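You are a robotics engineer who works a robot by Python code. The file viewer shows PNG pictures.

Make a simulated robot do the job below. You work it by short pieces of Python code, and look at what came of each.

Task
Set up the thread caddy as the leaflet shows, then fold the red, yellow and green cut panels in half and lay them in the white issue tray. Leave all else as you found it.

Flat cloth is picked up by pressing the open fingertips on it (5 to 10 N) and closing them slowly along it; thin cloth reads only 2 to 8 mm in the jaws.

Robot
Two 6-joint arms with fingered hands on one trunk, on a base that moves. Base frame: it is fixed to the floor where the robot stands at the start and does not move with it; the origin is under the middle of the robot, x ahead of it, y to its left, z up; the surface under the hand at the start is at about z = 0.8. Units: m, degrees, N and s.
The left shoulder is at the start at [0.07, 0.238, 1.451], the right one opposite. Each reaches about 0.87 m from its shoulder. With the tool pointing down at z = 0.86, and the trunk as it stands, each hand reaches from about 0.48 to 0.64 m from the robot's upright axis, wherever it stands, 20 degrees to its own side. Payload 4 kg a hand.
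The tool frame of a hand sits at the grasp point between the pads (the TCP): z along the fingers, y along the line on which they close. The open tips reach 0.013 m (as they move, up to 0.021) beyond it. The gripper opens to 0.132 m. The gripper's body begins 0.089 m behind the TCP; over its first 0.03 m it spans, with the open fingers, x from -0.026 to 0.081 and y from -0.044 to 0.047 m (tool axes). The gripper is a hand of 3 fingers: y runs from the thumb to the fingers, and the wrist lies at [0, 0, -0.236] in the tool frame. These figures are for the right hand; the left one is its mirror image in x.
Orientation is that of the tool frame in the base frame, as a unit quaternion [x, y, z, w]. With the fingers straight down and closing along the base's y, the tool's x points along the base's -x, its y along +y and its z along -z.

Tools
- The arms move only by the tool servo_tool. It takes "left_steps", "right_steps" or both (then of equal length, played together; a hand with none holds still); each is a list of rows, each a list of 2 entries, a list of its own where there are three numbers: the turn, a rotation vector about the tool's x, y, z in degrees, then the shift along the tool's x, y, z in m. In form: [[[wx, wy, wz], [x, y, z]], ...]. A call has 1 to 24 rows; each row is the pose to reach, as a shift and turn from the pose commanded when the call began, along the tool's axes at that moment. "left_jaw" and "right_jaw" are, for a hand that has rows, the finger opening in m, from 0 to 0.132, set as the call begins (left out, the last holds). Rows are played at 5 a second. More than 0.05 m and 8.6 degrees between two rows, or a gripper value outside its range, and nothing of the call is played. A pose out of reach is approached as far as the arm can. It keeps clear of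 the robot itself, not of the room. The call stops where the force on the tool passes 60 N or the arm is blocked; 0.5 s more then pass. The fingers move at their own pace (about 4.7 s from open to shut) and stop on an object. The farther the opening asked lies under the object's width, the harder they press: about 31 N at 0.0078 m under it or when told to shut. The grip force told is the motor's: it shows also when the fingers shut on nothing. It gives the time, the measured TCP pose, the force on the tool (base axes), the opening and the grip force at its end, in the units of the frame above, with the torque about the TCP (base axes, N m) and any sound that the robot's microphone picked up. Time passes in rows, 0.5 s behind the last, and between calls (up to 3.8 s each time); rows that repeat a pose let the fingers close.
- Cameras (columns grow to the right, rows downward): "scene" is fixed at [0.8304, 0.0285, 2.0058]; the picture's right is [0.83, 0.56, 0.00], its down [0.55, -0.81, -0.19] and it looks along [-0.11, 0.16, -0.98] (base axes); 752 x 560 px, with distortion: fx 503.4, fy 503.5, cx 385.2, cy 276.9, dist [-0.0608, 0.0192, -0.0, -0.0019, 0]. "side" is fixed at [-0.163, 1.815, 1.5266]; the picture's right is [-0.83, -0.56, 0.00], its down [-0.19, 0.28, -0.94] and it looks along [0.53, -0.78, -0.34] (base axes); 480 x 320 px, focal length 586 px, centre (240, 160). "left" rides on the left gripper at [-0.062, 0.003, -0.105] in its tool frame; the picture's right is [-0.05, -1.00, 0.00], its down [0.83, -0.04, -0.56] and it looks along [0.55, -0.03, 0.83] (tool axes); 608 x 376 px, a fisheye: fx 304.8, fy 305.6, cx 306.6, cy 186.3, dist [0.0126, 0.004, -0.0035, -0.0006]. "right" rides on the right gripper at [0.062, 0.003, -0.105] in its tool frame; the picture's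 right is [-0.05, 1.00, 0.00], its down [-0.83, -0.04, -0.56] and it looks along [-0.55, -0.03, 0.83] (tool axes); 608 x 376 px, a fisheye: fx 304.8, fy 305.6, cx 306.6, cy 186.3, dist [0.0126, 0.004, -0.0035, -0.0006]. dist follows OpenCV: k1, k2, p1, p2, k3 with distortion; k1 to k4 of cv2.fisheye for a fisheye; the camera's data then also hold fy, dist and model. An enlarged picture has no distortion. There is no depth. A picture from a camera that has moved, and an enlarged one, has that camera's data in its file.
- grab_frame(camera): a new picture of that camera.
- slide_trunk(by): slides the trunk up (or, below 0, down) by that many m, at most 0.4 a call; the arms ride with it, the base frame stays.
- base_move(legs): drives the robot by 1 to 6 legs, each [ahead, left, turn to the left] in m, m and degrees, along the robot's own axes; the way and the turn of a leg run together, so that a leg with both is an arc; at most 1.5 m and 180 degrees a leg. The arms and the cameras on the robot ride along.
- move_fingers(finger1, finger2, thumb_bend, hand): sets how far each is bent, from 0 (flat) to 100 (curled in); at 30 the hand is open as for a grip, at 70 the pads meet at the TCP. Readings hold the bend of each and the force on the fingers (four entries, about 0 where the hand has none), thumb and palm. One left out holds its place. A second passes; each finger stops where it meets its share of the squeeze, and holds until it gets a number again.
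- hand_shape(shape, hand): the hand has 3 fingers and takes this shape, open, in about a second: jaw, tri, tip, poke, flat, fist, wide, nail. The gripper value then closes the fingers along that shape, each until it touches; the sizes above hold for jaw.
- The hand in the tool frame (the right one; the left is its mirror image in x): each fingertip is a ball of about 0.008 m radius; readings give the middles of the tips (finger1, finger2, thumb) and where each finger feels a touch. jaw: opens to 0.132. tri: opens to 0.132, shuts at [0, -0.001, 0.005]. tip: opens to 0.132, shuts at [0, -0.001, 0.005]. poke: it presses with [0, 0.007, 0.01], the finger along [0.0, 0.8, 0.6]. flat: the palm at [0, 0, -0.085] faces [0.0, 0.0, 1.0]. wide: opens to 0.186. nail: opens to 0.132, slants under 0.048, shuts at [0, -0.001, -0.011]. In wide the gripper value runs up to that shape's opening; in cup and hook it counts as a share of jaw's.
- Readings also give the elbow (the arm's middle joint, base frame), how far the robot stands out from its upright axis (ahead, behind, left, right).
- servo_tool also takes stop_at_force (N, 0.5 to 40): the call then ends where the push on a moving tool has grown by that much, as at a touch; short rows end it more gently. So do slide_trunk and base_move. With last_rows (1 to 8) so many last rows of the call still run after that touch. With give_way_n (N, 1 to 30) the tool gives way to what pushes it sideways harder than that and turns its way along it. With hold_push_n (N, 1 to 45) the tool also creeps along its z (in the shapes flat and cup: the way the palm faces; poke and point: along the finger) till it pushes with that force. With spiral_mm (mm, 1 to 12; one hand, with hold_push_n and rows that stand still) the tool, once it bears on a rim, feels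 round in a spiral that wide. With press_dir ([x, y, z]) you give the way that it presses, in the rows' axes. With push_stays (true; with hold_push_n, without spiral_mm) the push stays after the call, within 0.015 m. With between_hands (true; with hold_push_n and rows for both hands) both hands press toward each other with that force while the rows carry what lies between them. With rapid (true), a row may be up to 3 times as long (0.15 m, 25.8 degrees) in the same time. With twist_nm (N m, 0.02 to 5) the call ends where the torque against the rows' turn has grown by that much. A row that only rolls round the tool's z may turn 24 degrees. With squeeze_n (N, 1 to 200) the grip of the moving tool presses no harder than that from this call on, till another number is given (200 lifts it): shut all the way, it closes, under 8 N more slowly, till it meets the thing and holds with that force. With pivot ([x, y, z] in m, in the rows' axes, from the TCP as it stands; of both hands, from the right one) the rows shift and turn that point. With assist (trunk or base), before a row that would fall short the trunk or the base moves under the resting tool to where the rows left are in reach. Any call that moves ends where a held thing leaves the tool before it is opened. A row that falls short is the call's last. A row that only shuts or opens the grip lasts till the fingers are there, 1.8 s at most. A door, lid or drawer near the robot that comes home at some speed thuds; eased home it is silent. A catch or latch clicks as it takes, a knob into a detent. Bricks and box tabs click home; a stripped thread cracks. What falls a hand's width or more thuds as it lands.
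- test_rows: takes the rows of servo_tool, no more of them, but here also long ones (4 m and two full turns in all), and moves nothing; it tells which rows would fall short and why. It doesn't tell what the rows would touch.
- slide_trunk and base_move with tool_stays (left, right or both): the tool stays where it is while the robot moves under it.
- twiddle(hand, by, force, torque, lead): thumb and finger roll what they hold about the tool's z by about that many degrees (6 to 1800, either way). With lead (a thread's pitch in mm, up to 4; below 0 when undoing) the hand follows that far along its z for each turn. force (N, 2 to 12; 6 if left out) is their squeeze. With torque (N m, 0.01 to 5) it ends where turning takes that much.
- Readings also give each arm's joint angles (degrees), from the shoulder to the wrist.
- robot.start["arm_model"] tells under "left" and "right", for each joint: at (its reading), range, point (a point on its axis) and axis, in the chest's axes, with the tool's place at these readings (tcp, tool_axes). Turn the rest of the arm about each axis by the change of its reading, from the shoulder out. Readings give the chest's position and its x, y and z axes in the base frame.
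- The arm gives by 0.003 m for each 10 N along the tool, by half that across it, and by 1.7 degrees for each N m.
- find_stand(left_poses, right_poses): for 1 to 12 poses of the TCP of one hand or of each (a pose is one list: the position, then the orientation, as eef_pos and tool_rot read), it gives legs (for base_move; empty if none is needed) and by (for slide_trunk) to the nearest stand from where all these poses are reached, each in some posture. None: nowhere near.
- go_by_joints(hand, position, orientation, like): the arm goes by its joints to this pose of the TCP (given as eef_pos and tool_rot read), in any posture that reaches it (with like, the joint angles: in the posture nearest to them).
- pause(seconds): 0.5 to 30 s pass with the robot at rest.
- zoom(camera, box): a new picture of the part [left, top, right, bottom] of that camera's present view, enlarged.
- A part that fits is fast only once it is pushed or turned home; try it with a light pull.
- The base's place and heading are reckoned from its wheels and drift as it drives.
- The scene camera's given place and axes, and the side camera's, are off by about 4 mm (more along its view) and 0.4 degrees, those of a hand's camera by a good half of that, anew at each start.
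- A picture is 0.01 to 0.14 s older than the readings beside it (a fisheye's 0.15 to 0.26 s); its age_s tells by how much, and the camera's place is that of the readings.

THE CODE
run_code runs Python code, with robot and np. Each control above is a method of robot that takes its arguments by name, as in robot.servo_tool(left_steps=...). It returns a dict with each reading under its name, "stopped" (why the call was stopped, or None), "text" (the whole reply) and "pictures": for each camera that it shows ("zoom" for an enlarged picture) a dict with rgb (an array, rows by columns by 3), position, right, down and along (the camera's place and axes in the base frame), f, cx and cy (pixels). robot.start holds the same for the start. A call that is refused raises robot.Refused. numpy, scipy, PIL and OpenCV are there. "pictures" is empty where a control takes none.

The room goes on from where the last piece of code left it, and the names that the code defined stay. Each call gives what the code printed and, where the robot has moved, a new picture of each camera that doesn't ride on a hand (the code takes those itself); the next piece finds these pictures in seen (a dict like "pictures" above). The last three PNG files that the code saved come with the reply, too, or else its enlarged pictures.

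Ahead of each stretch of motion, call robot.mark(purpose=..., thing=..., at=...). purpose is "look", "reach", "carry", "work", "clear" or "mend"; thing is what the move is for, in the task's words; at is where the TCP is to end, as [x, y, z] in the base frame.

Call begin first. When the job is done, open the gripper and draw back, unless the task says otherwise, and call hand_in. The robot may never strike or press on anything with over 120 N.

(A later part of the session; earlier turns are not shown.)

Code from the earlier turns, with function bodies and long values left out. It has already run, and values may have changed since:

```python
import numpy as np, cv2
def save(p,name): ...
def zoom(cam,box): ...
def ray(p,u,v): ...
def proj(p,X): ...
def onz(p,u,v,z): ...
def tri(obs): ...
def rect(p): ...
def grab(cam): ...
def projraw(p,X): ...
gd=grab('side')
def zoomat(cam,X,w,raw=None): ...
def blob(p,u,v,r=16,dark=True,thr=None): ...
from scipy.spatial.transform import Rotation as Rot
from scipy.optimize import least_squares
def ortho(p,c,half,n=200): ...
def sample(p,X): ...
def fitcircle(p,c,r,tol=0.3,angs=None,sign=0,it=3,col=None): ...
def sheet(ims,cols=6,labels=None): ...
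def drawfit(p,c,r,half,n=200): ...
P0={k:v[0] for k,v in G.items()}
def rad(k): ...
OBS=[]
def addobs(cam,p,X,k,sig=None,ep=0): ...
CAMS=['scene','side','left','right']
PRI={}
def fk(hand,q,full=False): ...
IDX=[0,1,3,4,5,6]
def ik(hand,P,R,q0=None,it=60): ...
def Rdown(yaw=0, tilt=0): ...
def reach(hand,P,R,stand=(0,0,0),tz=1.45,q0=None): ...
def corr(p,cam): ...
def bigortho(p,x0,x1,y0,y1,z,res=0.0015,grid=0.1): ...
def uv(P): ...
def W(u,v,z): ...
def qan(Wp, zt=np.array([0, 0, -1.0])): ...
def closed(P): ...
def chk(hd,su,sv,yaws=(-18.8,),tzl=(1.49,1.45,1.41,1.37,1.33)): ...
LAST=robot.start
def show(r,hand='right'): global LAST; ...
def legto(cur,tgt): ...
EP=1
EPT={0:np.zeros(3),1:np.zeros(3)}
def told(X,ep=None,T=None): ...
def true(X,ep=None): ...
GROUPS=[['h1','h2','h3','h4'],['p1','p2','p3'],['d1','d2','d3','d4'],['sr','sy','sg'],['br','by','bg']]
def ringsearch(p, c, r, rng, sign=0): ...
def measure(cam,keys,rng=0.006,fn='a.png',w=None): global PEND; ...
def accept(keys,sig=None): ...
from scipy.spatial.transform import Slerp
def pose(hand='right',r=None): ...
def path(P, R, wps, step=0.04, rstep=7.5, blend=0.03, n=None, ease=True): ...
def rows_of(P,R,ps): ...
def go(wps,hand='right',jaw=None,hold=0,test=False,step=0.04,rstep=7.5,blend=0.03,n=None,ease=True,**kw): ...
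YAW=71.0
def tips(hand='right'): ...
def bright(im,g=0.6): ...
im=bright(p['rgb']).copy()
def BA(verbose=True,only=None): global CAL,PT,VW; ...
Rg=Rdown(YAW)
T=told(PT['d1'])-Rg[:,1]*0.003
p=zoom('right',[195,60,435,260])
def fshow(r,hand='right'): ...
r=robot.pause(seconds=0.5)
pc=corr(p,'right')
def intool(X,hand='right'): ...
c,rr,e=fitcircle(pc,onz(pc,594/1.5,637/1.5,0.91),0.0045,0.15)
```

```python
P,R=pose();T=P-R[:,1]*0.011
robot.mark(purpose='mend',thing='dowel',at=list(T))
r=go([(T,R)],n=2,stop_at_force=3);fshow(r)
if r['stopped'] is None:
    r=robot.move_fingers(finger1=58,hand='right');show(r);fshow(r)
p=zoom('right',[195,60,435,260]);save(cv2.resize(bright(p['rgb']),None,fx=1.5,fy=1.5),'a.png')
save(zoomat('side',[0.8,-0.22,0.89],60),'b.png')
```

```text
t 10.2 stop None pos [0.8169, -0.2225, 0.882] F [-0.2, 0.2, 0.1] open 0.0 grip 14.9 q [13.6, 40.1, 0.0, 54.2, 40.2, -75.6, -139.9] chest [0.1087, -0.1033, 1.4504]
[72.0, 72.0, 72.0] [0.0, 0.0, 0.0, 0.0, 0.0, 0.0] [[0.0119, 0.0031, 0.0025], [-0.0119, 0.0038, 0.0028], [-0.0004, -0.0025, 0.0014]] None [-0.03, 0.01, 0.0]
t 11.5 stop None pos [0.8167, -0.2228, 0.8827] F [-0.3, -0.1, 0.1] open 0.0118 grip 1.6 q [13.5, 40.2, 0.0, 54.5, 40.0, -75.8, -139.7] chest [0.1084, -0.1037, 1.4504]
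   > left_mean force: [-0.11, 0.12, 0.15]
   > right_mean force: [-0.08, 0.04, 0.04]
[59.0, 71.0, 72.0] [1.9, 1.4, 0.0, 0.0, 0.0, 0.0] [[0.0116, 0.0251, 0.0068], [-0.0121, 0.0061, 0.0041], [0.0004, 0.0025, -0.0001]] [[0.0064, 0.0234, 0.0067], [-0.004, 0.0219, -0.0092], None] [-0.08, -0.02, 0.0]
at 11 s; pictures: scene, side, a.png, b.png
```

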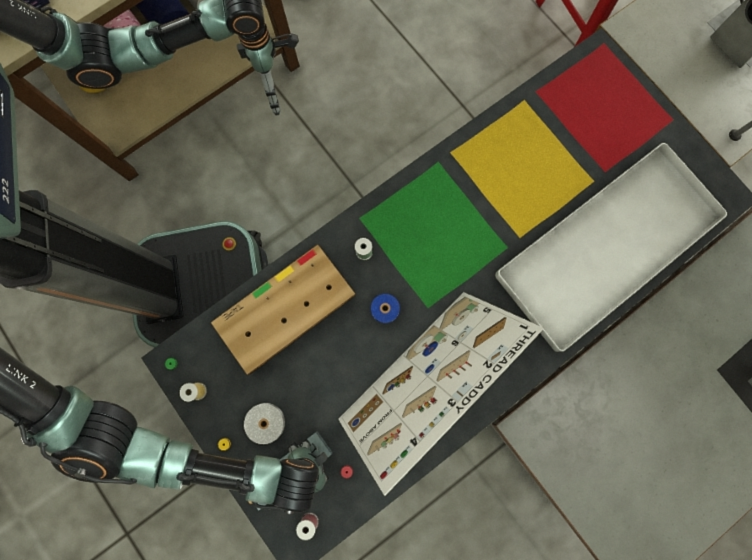

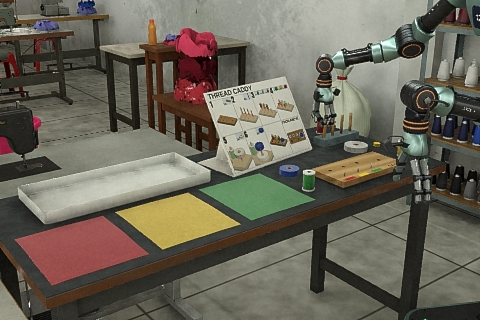

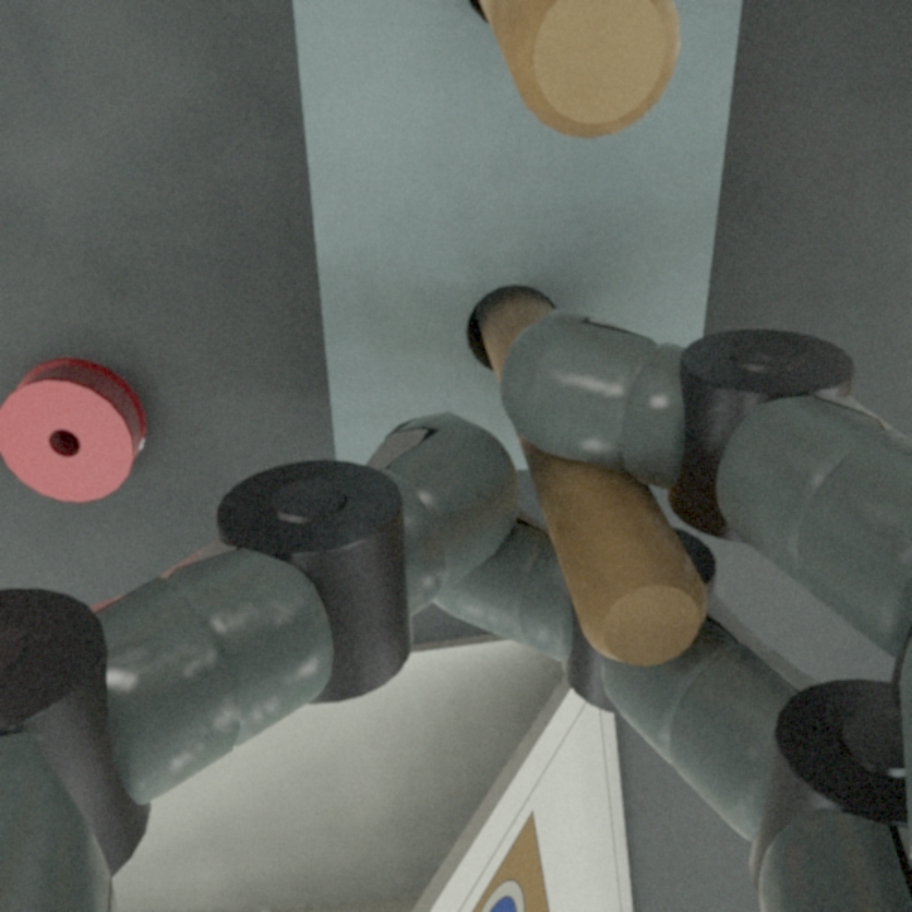

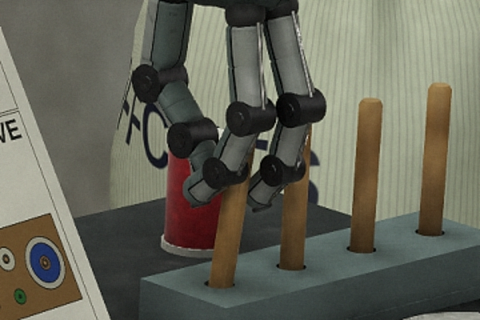

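```python
robot.mark(purpose='mend',thing='dowel',at=list(pose()[0]))
r=robot.hand_shape(shape='tip',hand='right');show(r);fshow(r);print(r['text'])
p=zoom('right',[100,40,530,330]);save(cv2.resize(bright(p['rgb']),None,fx=1.5,fy=1.5),'a.png')
save(zoomat('side',[0.8,-0.22,0.89],80),'b.png')
```

```text
t 12.4 stop None pos [0.8168, -0.222, 0.8827] F [0.0, 0.1, 0.0] open 0.1315 grip 0.0 q [13.4, 40.2, 0.0, 54.5, 40.2, -75.7, -139.7] chest [0.1085, -0.1034, 1.4504]
[32.0, 33.0, 31.0] [0.1, 0.1, 0.1, 0.0, 0.0, 0.0] [[0.0112, 0.0719, 0.0056], [-0.0124, 0.0678, 0.0083], [0.0008, -0.0705, 0.0067]] None [-0.01, 0.0, 0.0]
clock: 12.4
left_eef_pos: [0.2621, 0.4214, 0.9595]
left_tool_rot: [-0.376, 0.927, 0.0, -0.001]
left_wrist_force: [-0.1, 0.1, 0.3]
left_wrist_torque: [-0.02, -0.02, 0.01]
left_opening: 0.1319
left_gripper_force: 0.2
left_shape: jaw
left_bend: [30.0, 30.0, 30.0]
left_finger forces: [0.0, 0.0, 0.0, 0.0, 0.0, 0.1]
left_fingertips: [[-0.0116, 0.0741, 0.0052], [0.012, 0.0738, 0.0052], [-0.0001, -0.0755, 0.0045]]
left_joint angles: [11.7, 5.4, 0.0, 93.2, 5.5, -104.9, 90.3]
left_elbow: [0.037, 0.202, 1.145]
right_eef_pos: [0.8168, -0.222, 0.8827]
right_tool_rot: [-0.582, 0.813, -0.001, 0.001]
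right_wrist_force: [0.0, 0.1, 0.0]
right_wrist_torque: [-0.01, 0.0, 0.0]
right_opening: 0.1315
right_gripper_force: 0.0
right_shape: tip
right_bend: [32.0, 33.0, 31.0]
right_finger forces: [0.1, 0.1, 0.1, 0.0, 0.0, 0.0]
right_fingertips: [[0.0112, 0.0719, 0.0056], [-0.0124, 0.0678, 0.0083], [0.0008, -0.0705, 0.0067]]
right_joint angles: [13.4, 40.2, 0.0, 54.5, 40.2, -75.7, -139.7]
right_elbow: [0.527, -0.315, 1.22]
trunk travel left (down, up): [-0.896, 0.044]
robot x, y, heading: [0.1048, -0.1091, 44.1]
stands out: [0.57, 0.25, 0.35, 0.66]
chest position: [0.1085, -0.1034, 1.4504]
chest axes: [[0.7173, 0.6968, -0.0022], [-0.6968, 0.7173, 0.0009], [0.0022, 0.0009, 1.0]]
at 12 s; pictures: scene, side, a.png, b.png
```

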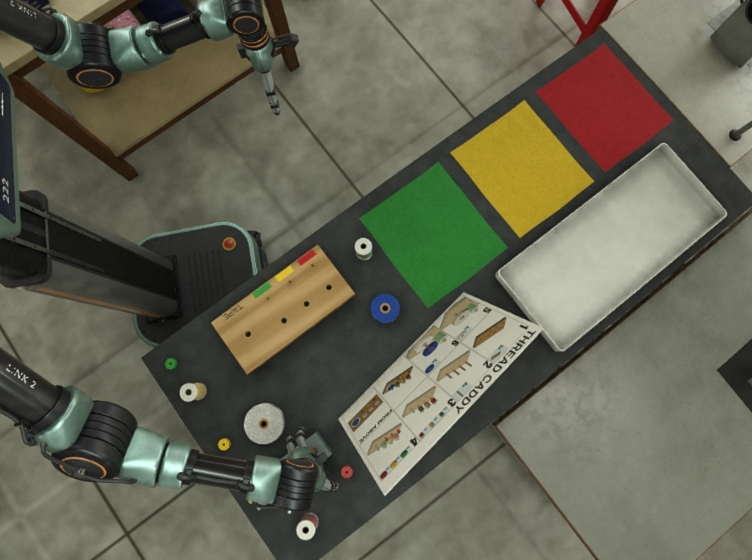

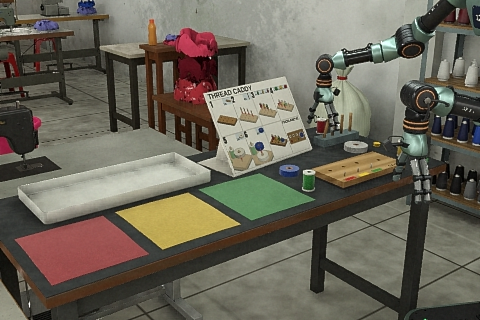

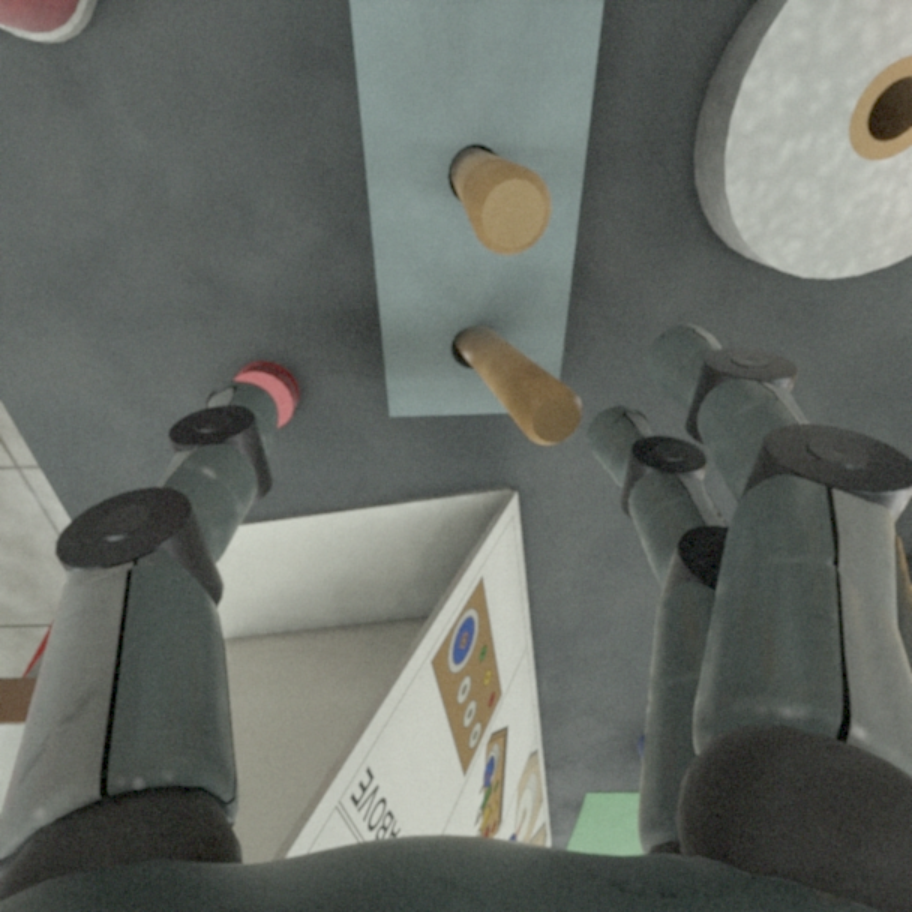

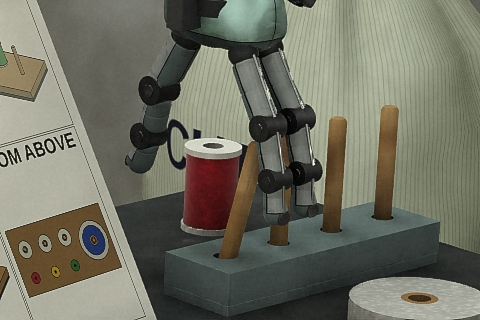

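```python
ims=[];SZ={}
for k in 'd3 d4 sr sy sg tb tw h1 h3 h4 p1 p2 p3 by bg'.split():
    p=zoomat('side',PT[k],48,gd);SZ[k]=p;u,v=proj(corr(p,'side'),PT[k]);u=int(u);v=int(v)
    im=cv2.copyMakeBorder(p['rgb'],100,100,100,100,cv2.BORDER_CONSTANT)[v+100-50:v+100+50,u+100-60:u+100+60]
    ims.append(cv2.resize(bright(im,0.8),None,fx=2,fy=2,interpolation=cv2.INTER_CUBIC));SZ[k]=(p,u-60,v-50);cv2.drawMarker(ims[-1],(120,100),(255,0,255),0,8)
save(sheet(ims,5,list(SZ)),'a.png')
pr=zoom('right',[250,60,430,220]);save(cv2.resize(bright(pr['rgb']),None,fx=1.5,fy=1.5),'b.png')
psd=zoomat('side',[0.79,-0.25,0.87],66);save(cv2.resize(bright(psd['rgb'],0.8),None,fx=2.5,fy=2.5,interpolation=cv2.INTER_CUBIC),'c.png')
```

```text
at 12 s; pictures: a.png, b.png, c.png
```

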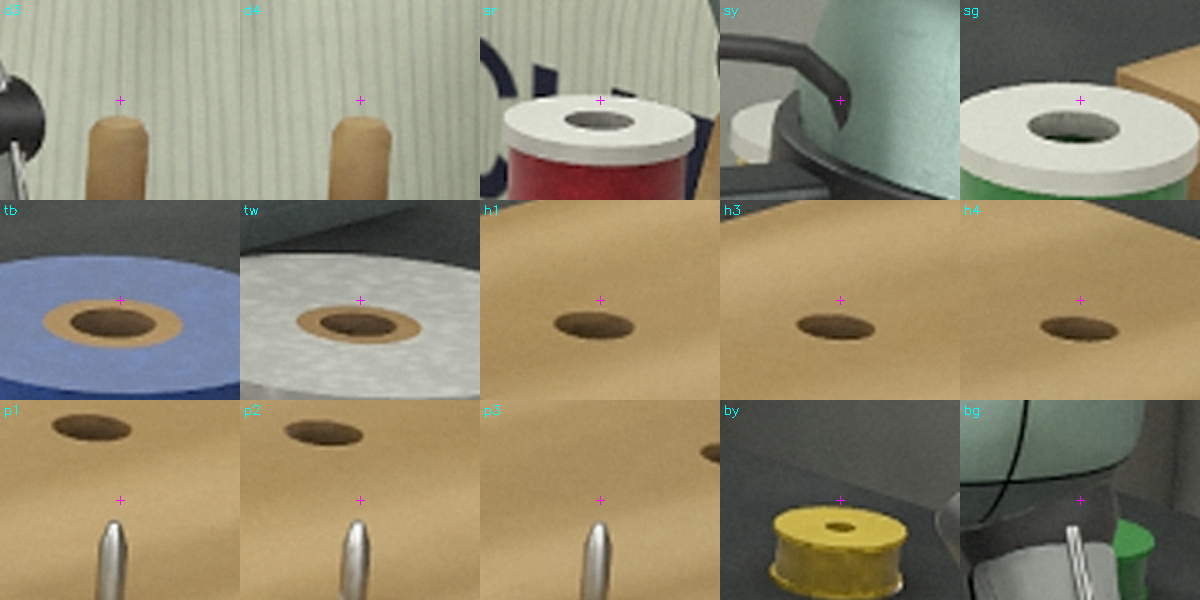

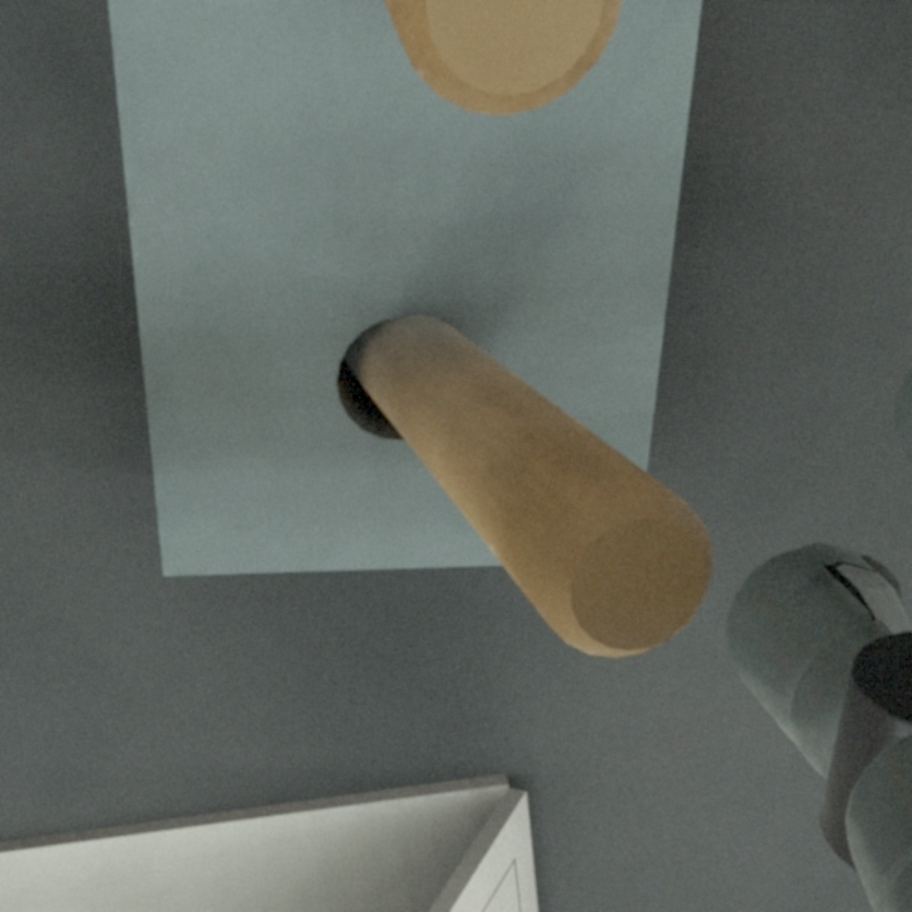

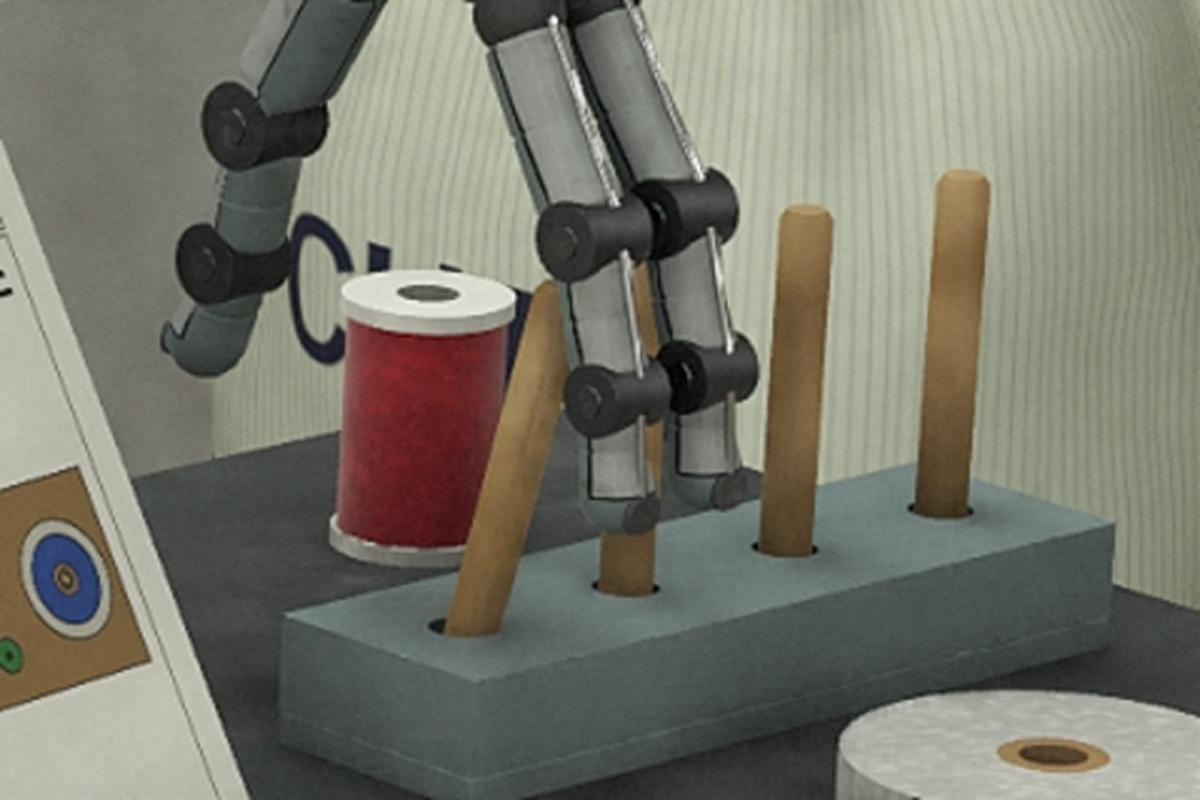

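```python
st=dict(d3=(119,121),d4=(361,121),sr=(599.5,120),sg=(1074,127),tb=(113,323),tw=(359,324.5),h1=(594,325),h3=(836,327),h4=(1079,328.5),p1=(114,521),p2=(358,521),p3=(599,521.5),by=(840,526.5))
for k,(u,v) in st.items():
    p,u0,v0=SZ[k];uu=u0+(u%240+0.5)/2-0.5;vv=v0+(v%200+0.5)/2-0.5
    addobs('side',p,p['position']+ray(p,uu,vv),k,0.0002)
BA()
prc=corr(pr,'right');psc=corr(psd,'side')
for z in(0.904,0.906,0.908,0.91):
    X=onz(prc,640/1.5,582/1.5,z);print(X,proj(psc,true(X))*2.5)
for nm,(u,v) in dict(k1=(463,627),k2=(626,589),k3=(785,549),k4=(940,510)).items():
    for z in (0.83,0.832,0.834): print(nm,z,onz(psc,u/2.5,v/2.5,z))
print('hole',[onz(prc,397/1.5,380/1.5,z) for z in(0.83,0.832,0.834)])
```

```text
scene [-0.5708  0.2332  0.2842] [ 1.0308  2.1591 -0.0823] sd [0.14 0.11 0.09] [2.4 3.  2. ]
side [ 0.0145  0.0283 -0.213 ] [ 0.4519 -2.0211  4.921 ] sd [0.06 0.08 0.11] [3.  2.2 4.5]
left [-0.0964  0.1998  0.026 ] [ 0.4071  1.6578 -0.4312] sd [0.18 0.13 0.15] [1.2 1.4 1.2]
right [-0.0354 -0.0098 -0.0068] [-0.5067  2.4256 -0.0823] sd [0.08 0.08 0.08] [0.4 0.4 1. ]
ep {1: (array([-1.3, -0.5]), np.float64(-0.57))}
bg told [ 0.408  -0.2484  0.8132] [0.8 0.7 1.1]
br told [ 0.8906 -0.2205  0.8133] [1.  0.8 1.1]
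by told [ 0.6218 -0.3262  0.8132] [0.8 0.7 1.1]
d1 told [ 0.803  -0.2176  0.9102] [0.9 0.8 1. ]
d2 told [ 0.7862 -0.2647  0.9102] [0.9 0.7 1. ]
d3 told [ 0.7695 -0.3117  0.9102] [0.9 0.7 1. ]
d4 told [ 0.7529 -0.3589  0.9102] [0.9 0.8 1. ]
h1 told [0.6206 0.1064 0.832 ] [0.9 0.8 1. ]
h2 told [0.599  0.0451 0.8319] [0.8 0.8 1. ]
h3 told [ 0.5774 -0.0161  0.8319] [0.8 0.7 1. ]
h4 told [ 0.5257 -0.0879  0.8319] [0.8 0.7 1. ]
p1 told [0.5597 0.1271 0.8488] [1.  1.1 1.1]
p2 told [0.538  0.0661 0.8488] [0.9 1.1 1.1]
p3 told [0.5165 0.0046 0.8488] [0.9 1.1 1.1]
sg told [0.6385 0.2282 0.8623] [1. 1. 1.]
sr told [ 0.8818 -0.3588  0.8623] [1.1 0.9 1. ]
sy told [ 0.4978 -0.2648  0.8623] [0.7 0.6 1. ]
tb told [0.7582 0.1391 0.8223] [1.  0.9 1.1]
tw told [ 0.6725 -0.2356  0.8222] [0.8 0.7 1.1]
rms 0.37926511734991714 []
[ 0.7894 -0.2264  0.904 ] [554.1732 308.5027]
[ 0.7895 -0.2276  0.906 ] [556.6342 298.1502]
[ 0.7896 -0.2288  0.908 ] [559.0943 287.801 ]
[ 0.7898 -0.2301  0.91  ] [561.5537 277.4552]
k1 0.83 [ 0.8079 -0.2163  0.83  ]
k1 0.832 [ 0.8052 -0.2105  0.832 ]
k1 0.834 [ 0.8024 -0.2047  0.834 ]
k2 0.83 [ 0.7909 -0.2621  0.83  ]
k2 0.832 [ 0.7882 -0.2562  0.832 ]
k2 0.834 [ 0.7854 -0.2502  0.834 ]
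k3 0.83 [ 0.7749 -0.3099  0.83  ]
k3 0.832 [ 0.7722 -0.3038  0.832 ]
k3 0.834 [ 0.7695 -0.2978  0.834 ]
k4 0.83 [ 0.7588 -0.3577  0.83  ]
k4 0.832 [ 0.7562 -0.3514  0.832 ]
k4 0.834 [ 0.7536 -0.3452  0.834 ]
hole [array([ 0.8048, -0.2176,  0.83  ]), array([ 0.8047, -0.2184,  0.832 ]), array([ 0.8045, -0.2191,  0.834 ])]
at 12 s; pictures: none, as the robot has not moved
```

```python
def chest():
    return np.array(LAST['chest position']),np.array(LAST['chest axes']).T
def ikw(P,R,q0=None,hand='right',dz=0):
    c,A=chest();Uu,_,Vt=np.linalg.svd(A);A=Uu@Vt
    return ik(hand,A.T@(np.array(P)-c-[0,0,dz]),A.T@R,LAST[hand+'_joint angles'] if q0 is None else q0)
def sim(ps,q0=None,hand='right',dz=0,every=1):
    q=np.array(LAST[hand+'_joint angles'] if q0 is None else q0,float)
    for i,(p,r) in enumerate(ps):
        q,e,m=ikw(p,r,q,hand,dz)
        if i%every==0 or i==len(ps)-1 or e>1e-3 or m<2: print(i,np.round(p,3),np.round(q[IDX]),'m %.0f'%m,'' if e<1e-3 else 'MISS %.3f'%e)
    return q
def Rside(phi,a=75): return Rdown(phi+180,-a)
for phi in(-19,5,26,50,71):
    print('phi',phi)
    for k in 'd4 d1 h1 h4'.split():
        X=told(PT[k]);X[2]=0.89
        s=''
        for q0 in([0,30,0,80,-30,45,0],[0,30,0,80,150,-45,-90],[0,30,0,80,-120,-45,90]):
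            q,e,m=ikw(X,Rside(phi),q0);q[4]=(q[4]+180)%360-180;q[6]=(q[6]+180)%360-180;s+=str(np.round(q[IDX]))+(' ' if e<1e-3 else 'X')
        print(k,s)
```

```text
phi -19
d4 [-26.  26.  73. 108.  53.  41.] [ -26.   26.   73.  -72.  -53. -139.] [ -26.   26.   73.  -72.  -53. -139.] 
d1 [460.  11.   2.  57. 119. 139.]X[  -6.   15.   64.  -77.  -53. -152.] [  -6.   15.   64.  -77.  -53. -152.] 
h1 [ 24. -21.  19.  75.  81.  41.]X[  32.  -21.    5. -103.  -83. -132.]X[  23.  -21.   22. -105.  -80. -140.]X
h4 [-23. -22.  74.  65.  66.  35.] [ -23.  -22.   74. -115.  -66. -145.] [ -23.  -22.   74. -115.  -66. -145.] 
phi 5
d4 [-34.  33.  68.  78.  40.  70.] [ -34.   33.   68. -102.  -40. -110.] [ -34.   33.   68. -102.  -40. -110.] 
d1 [-17.  23.  68.  85.  33.  45.] [ -17.   23.   68.  -94.  -33. -135.] [ -17.   23.   68.  -94.  -33. -135.] 
h1 [  0. -19.  54.  59.  51.  31.] [   0.  -19.   54. -121.  -51. -149.] [   0.  -19.   54. -121.  -51. -149.] 
h4 [-35. -15.  84.  50.  44.  44.] [ -35.  -15.   84. -130.  -44. -136.] [ -35.  -15.   84. -130.  -44. -136.] 
phi 26
d4 [-32.  37.  53.  35.  44. 108.] [ -32.   37.   53. -145.  -44.  -73.] [ -32.   37.   53. -145.  -44.  -73.] 
d1 [-19.  31.  61.  38.  28.  92.] [ -19.   31.   61. -142.  -28.  -88.] [ -19.   31.   61. -142.  -28.  -88.] 
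h1 [-10. -13.  68.  44.  27.  40.] [ -10.  -13.   69. -135.  -27. -140.] [ -10.  -13.   69. -135.  -27. -140.] 
h4 [-40.  -5.  87.  30.  32.  64.] [ -40.   -5.   87. -150.  -32. -116.] [ -40.   -5.   87. -150.  -32. -116.] 
phi 50
d4 [ -5.  39.   5. -12.  80. 132.]X[-16.  40.  24. 176. -71. -48.]X[ -4.  39.   5. 168. -80. -48.]X
d1 [ -8.  36.  36. -11.  52. 132.] [ -8.  36.  36. 169. -52. -48.] [ -8.  36.  36. 169. -52. -48.] 
h1 [-13.  -1.  73. -22.  15. 109.] [-13.  -1.  73. 158. -15. -71.] [-13.  -1.  73. -22.  15. 109.] 
h4 [-41.  10.  87.  -2.  30.  99.] [-41.  10.  87. 178. -30. -81.] [-41.  10.  87. 178. -30. -81.] 
phi 71
d4 [-13.  43.  22. -19.  86. 141.]X[ -3.  42.   6. 153. -93. -42.]X[-17.  46.  27. 162. -78. -44.]X
d1 [  1.  39.  25. -32.  73. 141.]X[ -0.  40.  26. 148. -71. -39.]X[ -1.  40.  27. 148. -70. -40.]X
h1 [ -8.   9.  68. -59.  32. 147.] [ -8.   9.  68. 121. -32. -33.] [ -8.   9.  68. 121. -32. -33.] 
h4 [-38.  21.  81. -26.  40. 124.] [-38.  21.  81. 154. -40. -56.] [-38.  21.  81. -26.  40. 124.]
at 12 s; pictures: none, as the robot has not moved
```

```python
def fkw(q,hand='right'):
    c,A=chest();Uu,_,Vt=np.linalg.svd(A);A=Uu@Vt;p,r=fk(hand,q);Uu,_,Vt=np.linalg.svd(A@r);return c+A@p,Uu@Vt
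def handpts(P,R,o=0.132,hand='right'):
    y=0.0165+o/2;s=1 if hand=='right' else -1
    L=[[x,yy,z] for x in(-.02,.02) for yy,z in[(y,.015),(-y,.015),(.065,-.04),(-.065,-.04)]]+[[.085*s,yy,z] for yy in(-.015,.015) for z in(-.09,-.125)]+[[-.052*s,0,-.105],[-.052*s,0,-.14]]+[[x,yy,-.236] for x in(-.06,.06) for yy in(-.06,.06)]
    return P+np.array(L)@R.T
OFF=np.array([0,-0.0005,0.0035])
def dowel_pose(X,phi,z=0.89,off=OFF):
    R=Rside(phi);return np.array([X[0],X[1],z])-R@off,R
P,R=pose();Pg,Rg=dowel_pose(told(PT['d4']),15)
Ppre=Pg-Rg[:,2]*0.04
qa,_,_=ikw(P+[-0.02,-0.02,0.10],R);qb,e,_=ikw(Ppre-Rg[:,2]*0.02+[0,0,0.04],Rg,[-30,30,0,65,-120,-40,-90]);print(qa,qb,e)
wps=[(P+[0,0,0.05],None)]+[fkw(qa+(qb-qa)*t) for t in np.linspace(0,1,9)]+[(Ppre,Rg)]
ps=path(P,R,wps,0.045,8.3)
print(len(ps));sim(ps)
for p_,r_ in ps:
    H=handpts(p_,r_,0.1);print(np.round(H[H[:,2].argmin()],3),round(H[:,1].max(),3),end=' | ')
```

```text
[  -1.0108   56.5162    0.       79.2296   56.9662  -82.9773 -126.0345] [ -54.7142   41.766     0.       84.3036 -102.4786  -46.6827 -105.4501] 4.3334868255819824e-07
23
0 [ 0.817 -0.222  0.905] [  12.   42.   59.   42.  -79. -138.] m 34 
1 [ 0.811 -0.228  0.947] [   7.   48.   70.   48.  -83. -132.] m 32 
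2 [ 0.8   -0.251  0.975] [  -1.   56.   78.   55.  -82. -127.] m 33 
3 [ 0.803 -0.282  0.965] [  -5.   56.   80.   47.  -81. -125.] m 34 
4 [ 0.808 -0.316  0.952] [  -8.   55.   80.   38.  -79. -123.] m 36 
5 [ 0.812 -0.345  0.946] [ -11.   54.   81.   30.  -77. -122.] m 38 
6 [ 0.816 -0.374  0.943] [ -14.   53.   81.   21.  -75. -121.] m 40 
7 [ 0.82  -0.397  0.943] [ -16.   53.   81.   12.  -73. -120.] m 42 
8 [ 0.823 -0.417  0.947] [ -19.   52.   82.    3.  -71. -119.] m 44 
9 [ 0.825 -0.433  0.952] [ -22.   51.   82.   -6.  -69. -118.] m 44 
10 [ 0.825 -0.442  0.958] [ -25.   50.   82.  -14.  -67. -117.] m 41 
11 [ 0.825 -0.449  0.965] [ -28.   49.   82.  -23.  -65. -116.] m 38 
12 [ 0.822 -0.449  0.97 ] [ -31.   48.   83.  -32.  -63. -115.] m 35 
13 [ 0.818 -0.448  0.974] [ -34.   47.   82.  -41.  -61. -114.] m 32 
14 [ 0.81  -0.441  0.977] [ -37.   47.   83.  -49.  -59. -113.] m 29 
15 [ 0.8   -0.433  0.978] [ -40.   46.   83.  -58.  -57. -111.] m 26 
16 [ 0.787 -0.423  0.977] [ -43.   45.   83.  -66.  -55. -110.] m 23 
17 [ 0.77  -0.412  0.972] [ -46.   44.   84.  -75.  -53. -109.] m 20 
18 [ 0.752 -0.401  0.967] [ -48.   43.   83.  -83.  -51. -108.] m 18 
19 [ 0.727 -0.389  0.959] [ -51.   43.   84.  -92.  -49. -107.] m 15 
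20 [ 0.705 -0.379  0.948] [ -53.   42.   84. -100.  -47. -105.] m 13 
21 [ 0.707 -0.372  0.915] [ -46.   37.   75. -112.  -43. -100.] m 20 
22 [ 0.712 -0.37   0.901] [ -43.   35.   70. -117.  -43.  -96.] m 23 
[ 0.747 -0.22   0.889] -0.146 | [ 0.741 -0.226  0.932] -0.152 | [ 0.743 -0.211  0.958] -0.169 | [ 0.747 -0.246  0.94 ] -0.174 | [ 0.754 -0.284  0.919] -0.184 | [ 0.759 -0.32   0.905] -0.194 | [ 0.766 -0.356  0.896] -0.209 | [ 0.772 -0.387  0.892] -0.225 | [ 0.778 -0.416  0.892] -0.23 | [ 0.783 -0.441  0.895] -0.235 | [ 0.788 -0.459  0.9  ] -0.241 | [ 0.792 -0.475  0.908] -0.248 | [ 0.794 -0.483  0.914] -0.256 | [ 0.796 -0.489  0.921] -0.266 | [ 0.793 -0.489  0.927] -0.276 | [ 0.79  -0.486  0.932] -0.289 | [ 0.783 -0.481  0.935] -0.303 | [ 0.773 -0.472  0.935] -0.319 | [ 0.762 -0.463  0.934] -0.332 | [ 0.744 -0.452  0.93 ] -0.32 | [ 0.593 -0.404  0.924] -0.311 | [ 0.698 -0.305  0.892] -0.303 | [ 0.739 -0.432  0.878] -0.301 |
at 12 s; pictures: none, as the robot has not moved
```

```python
from scipy.interpolate import CubicSpline
def seg_d(X,a,b):
    t=np.clip((X-a)@(b-a)/((b-a)@(b-a)),0,1);return np.linalg.norm(X-(a+t[:,None]*(b-a)),axis=1)
def resample(Pf,Rf,N,step,rstep):
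    s=np.linspace(0,1,400);X=np.array([Pf(a) for a in s]);Q=Rot.from_matrix([Rf(a) for a in s])
    c=np.r_[0,np.cumsum(np.maximum(np.linalg.norm(np.diff(X,axis=0),axis=1)/step,np.degrees((Q[:-1].inv()*Q[1:]).magnitude())/rstep)+1e-9)]
    N=N or int(np.ceil(c[-1]+1.0));w=np.ones(N);w[0]=0.6;w[-1]=0.4
    return [(Pf(a),Rf(a)) for a in np.interp(np.cumsum(w)/w.sum()*c[-1],c,s)]
from scipy.interpolate import PchipInterpolator as PI
P,R=pose()
Pf=PI([0,0.12,0.3,0.7,0.88,1],[P,P+[0,0,0.06],[0.79,-0.265,0.99],[0.70,-0.365,0.965],Ppre+[-0.005,0,0.004],Pg])
qa,_,_=ikw([0.8,-0.25,0.98],R);qb,_,_=ikw(Ppre,Rg,[-30,30,0,65,-120,-40,-90])
ts=np.linspace(0,1,9);Rl=[R]+[fkw(qa+(qb-qa)*t)[1] for t in ts[1:-1]]+[Rg];sl=Slerp(ts,Rot.from_matrix(Rl))
Rf=lambda a: sl(np.clip((a-0.1)/0.76,0,1)).as_matrix()
ps=resample(Pf,Rf,None,0.035,8.3);print(len(ps));sim(ps,every=2)
D=[told(PT[k]) for k in('d2','d3','d4')]+[np.array([0.7896,-0.2288,0.908])]
for i,(p_,r_) in enumerate(ps):
    H=handpts(p_,r_,max(0.036,0.132-0.0056*i));print(round(min(seg_d(H,d,d-[0,0,.08]).min() for d in D)-0.006,3),round(H[:,2].min(),3),end=' | ')
rows=rows_of(P,R,ps)
if len(rows)<=24: print(robot.test_rows(right_steps=rows)['text'])
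```

```text
23
0 [ 0.817 -0.222  0.903] [  12.   42.   59.   41.  -79. -138.] m 34 
2 [ 0.816 -0.223  0.951] [   8.   44.   74.   35.  -86. -128.] m 29 
4 [ 0.805 -0.242  0.978] [   3.   42.   86.   17.  -93. -122.] m 22 
6 [ 0.789 -0.266  0.99 ] [  -4.   38.   94.   -3.  -96. -122.] m 19 
8 [ 0.77  -0.289  0.989] [ -12.   32.   98.  -24.  -92. -125.] m 23 
10 [ 0.746 -0.315  0.985] [ -22.   28.   99.  -42.  -84. -125.] m 31 
12 [ 0.722 -0.339  0.98 ] [ -32.   27.   98.  -58.  -74. -122.] m 34 
14 [ 0.706 -0.357  0.973] [ -40.   27.   94.  -72.  -66. -117.] m 26 
16 [ 0.7   -0.365  0.964] [ -45.   31.   90.  -84.  -59. -113.] m 21 
18 [ 0.702 -0.369  0.938] [ -46.   33.   81.  -99.  -51. -106.] m 20 
20 [ 0.707 -0.37   0.906] [ -44.   36.   72. -115.  -43.  -98.] m 22 
22 [ 0.75  -0.36   0.891] [ -35.   35.   63. -122.  -39.  -93.] m 31 
0.049 0.888 | 0.052 0.92 | 0.05 0.925 | 0.05 0.93 | 0.045 0.935 | 0.046 0.938 | 0.045 0.937 | 0.045 0.935 | 0.038 0.933 | 0.038 0.932 | 0.039 0.932 | 0.037 0.932 | 0.041 0.933 | 0.049 0.933 | 0.055 0.926 | 0.058 0.917 | 0.057 0.917 | 0.05 0.913 | 0.045 0.904 | 0.046 0.893 | 0.039 0.883 | 0.021 0.869 | 0.008 0.868 | every row is in reach
right fingertips at the last pose, as now bent (base frame): [[0.777, -0.427, 0.901], [0.772, -0.425, 0.877], [0.738, -0.292, 0.889]]
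at 12 s; pictures: scene, side
```

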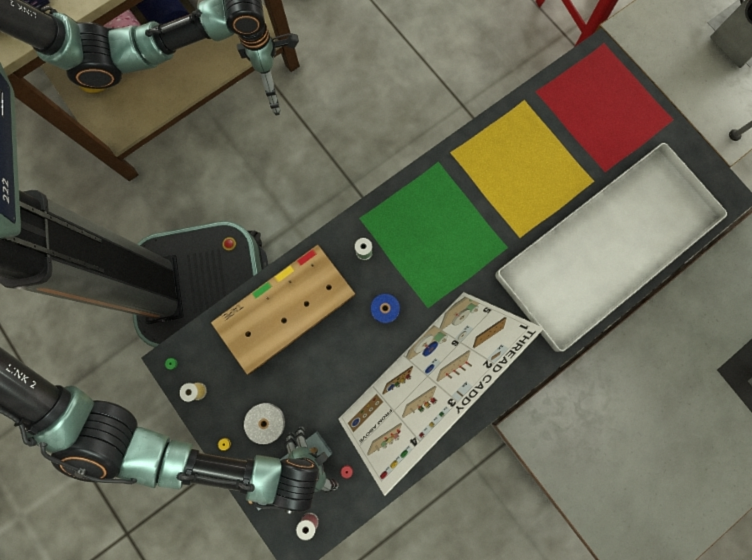

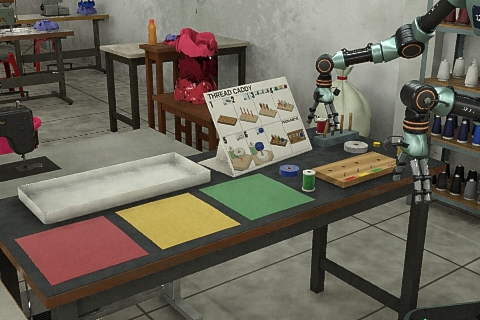

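```python
robot.mark(purpose='reach',thing='dowel',at=list(Pg))
r=robot.hand_shape(shape='jaw',hand='right');LAST=r
def run(ps,hand='right',jaw=None,hold=0,**kw):
    P,R=pose(hand);rows=rows_of(P,R,ps);rows+=[rows[-1]]*hold;a={hand+'_steps':rows}
    if jaw is not None: a[hand+'_jaw']=jaw
    r=robot.servo_tool(**a,**kw);show(r,hand);return r
r=run(ps,jaw=0.034);fshow(r)
P,R=pose();print('err',(P-Pg)*1000,np.degrees(Rot.from_matrix(R@Rg.T).as_rotvec()))
raw=measure('right','d4 d3 d2 sr',0.003,fn='a.png')
save(cv2.resize(bright(raw['rgb']),None,fx=2,fy=2),'b.png')
save(zoomat('scene',PT['d4'],100),'c.png')
```

```text
t 18.3 stop None pos [0.7499, -0.3603, 0.8911] F [0.5, -0.1, 0.1] open 0.0338 grip 0.1 q [-35.4, 35.4, 0.0, 63.6, -121.0, -39.5, -92.5] chest [0.1075, -0.1043, 1.4504]
[60.0, 60.0, 60.0] [0.0, 0.1, 0.0, 0.0, 0.0, 0.1] [[0.0121, 0.0256, 0.0054], [-0.0128, 0.0246, 0.0062], [-0.0001, -0.0257, 0.0043]] None [0.01, 0.03, 0.02]
err [ 0.1403 -0.0223  0.1941] [ 0.2149  0.1096 -0.1929]
d4 at [ 0.7509 -0.3614  0.9102] d mm [-2.  -2.5] dia 8.64 e 0.02
d3 at [ 0.7707 -0.3085  0.9102] d mm [1.3 3.2] dia 9.47 e 0.2
d2 at [ 0.7881 -0.2654  0.9102] d mm [ 1.9 -0.7] dia 8.39 e 0.18
sr at [ 0.8777 -0.3613  0.8623] d mm [-4.1 -2.5] dia 14.26 e 0.04
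at 18 s; pictures: scene, side, a.png, b.png, c.png
```

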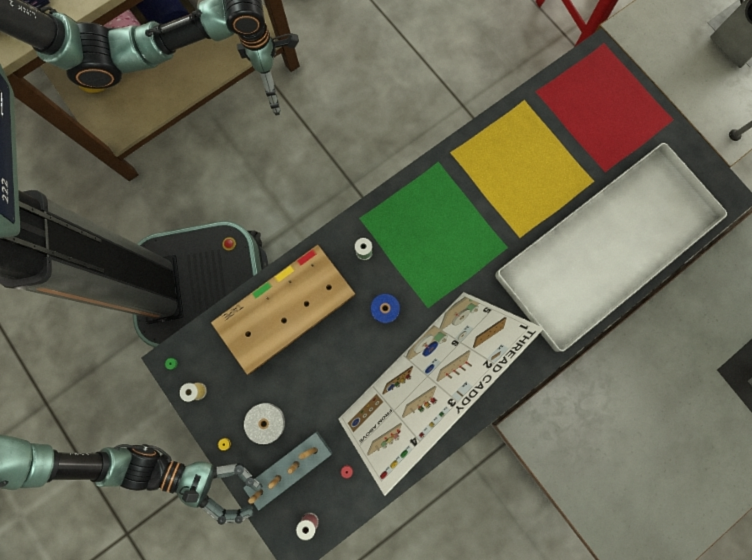

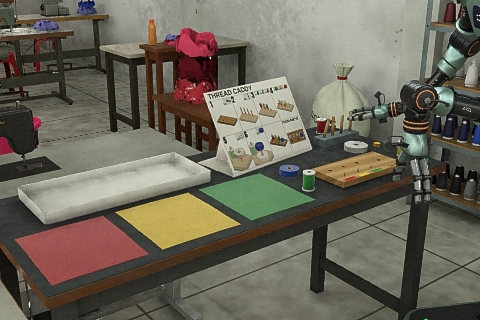

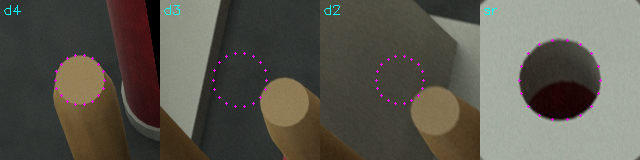

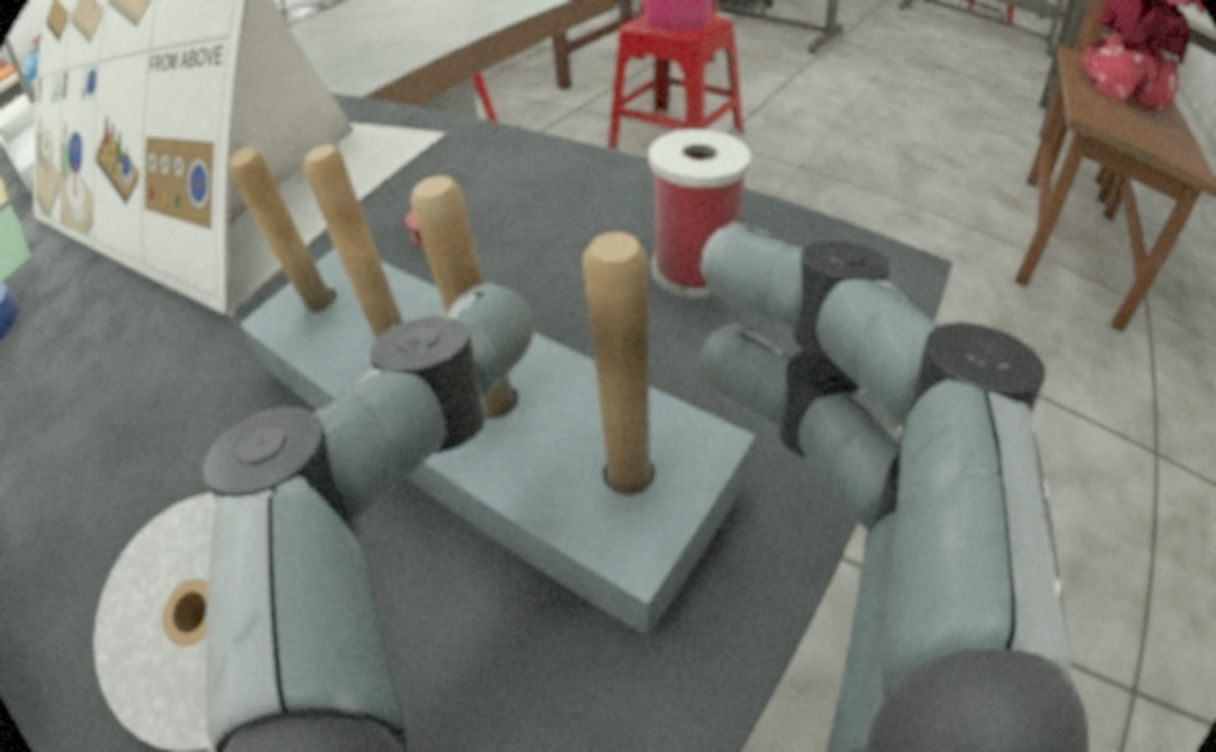

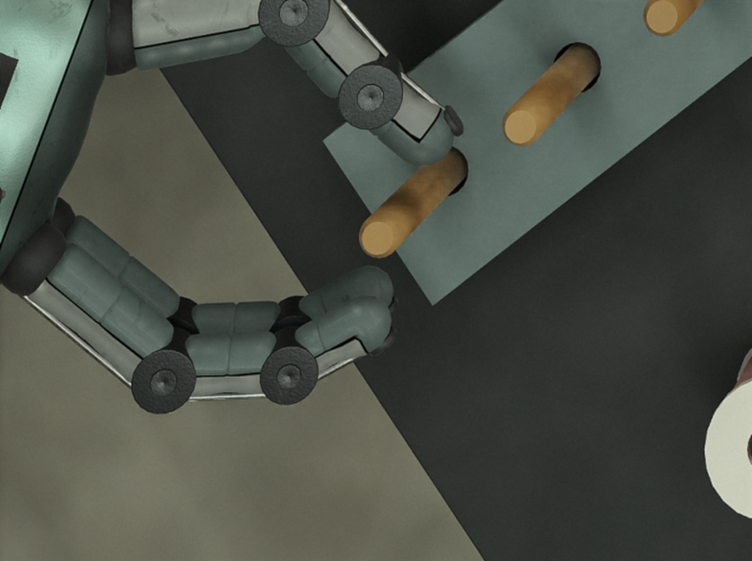

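```python
raw=measure('right','d4 d3 d2 sr tw',0.009,fn='a.png')
def overlay_tips(p,cam,hand='right',k=2,extra=[]):
    pc=corr(p,cam);im=cv2.resize(bright(p['rgb'],0.75),None,fx=k,fy=k,interpolation=cv2.INTER_CUBIC)
    for t in tips(hand):
        if cam in('scene','side'): t=true(t)
        d=t-pc['position'];d/=np.linalg.norm(d);a=np.cross(d,[1,0,0]);a/=np.linalg.norm(a);b=np.cross(d,a)
        for th in np.radians(np.arange(0,360,15)):
            u,v=(proj(pc,t+0.008*(a*np.cos(th)+b*np.sin(th)))+0.5)*k-0.5;cv2.circle(im,(int(round(u)),int(round(v))),1,(255,0,255),-1)
    for X in extra:
        u,v=(proj(pc,X)+0.5)*k-0.5;cv2.drawMarker(im,(int(round(u)),int(round(v))),(0,255,255),0,10)
    return im
ex=[PT['d4'],np.r_[PT['d4'][:2],0.89]]
save(overlay_tips(zoomat('scene',PT['d4'],70),'scene',extra=ex,k=1.5),'b.png');save(overlay_tips(zoomat('side',ex[1],48),'side',extra=ex,k=2),'c.png')
```

```text
d4 at [ 0.7509 -0.3614  0.9102] d mm [-2.  -2.5] dia 8.64 e 0.01
d3 at [ 0.7668 -0.3164  0.9102] d mm [-2.6 -4.6] dia 8.63 e 0.02
d2 at [ 0.7827 -0.2716  0.9102] d mm [-3.5 -6.9] dia 8.62 e 0.03
sr at [ 0.8777 -0.3613  0.8623] d mm [-4.1 -2.5] dia 14.25 e 0.05
tw at [ 0.6741 -0.2397  0.8222] d mm [ 1.6 -4.2] dia 23.37 e 0.05
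at 18 s; pictures: a.png, b.png, c.png
```

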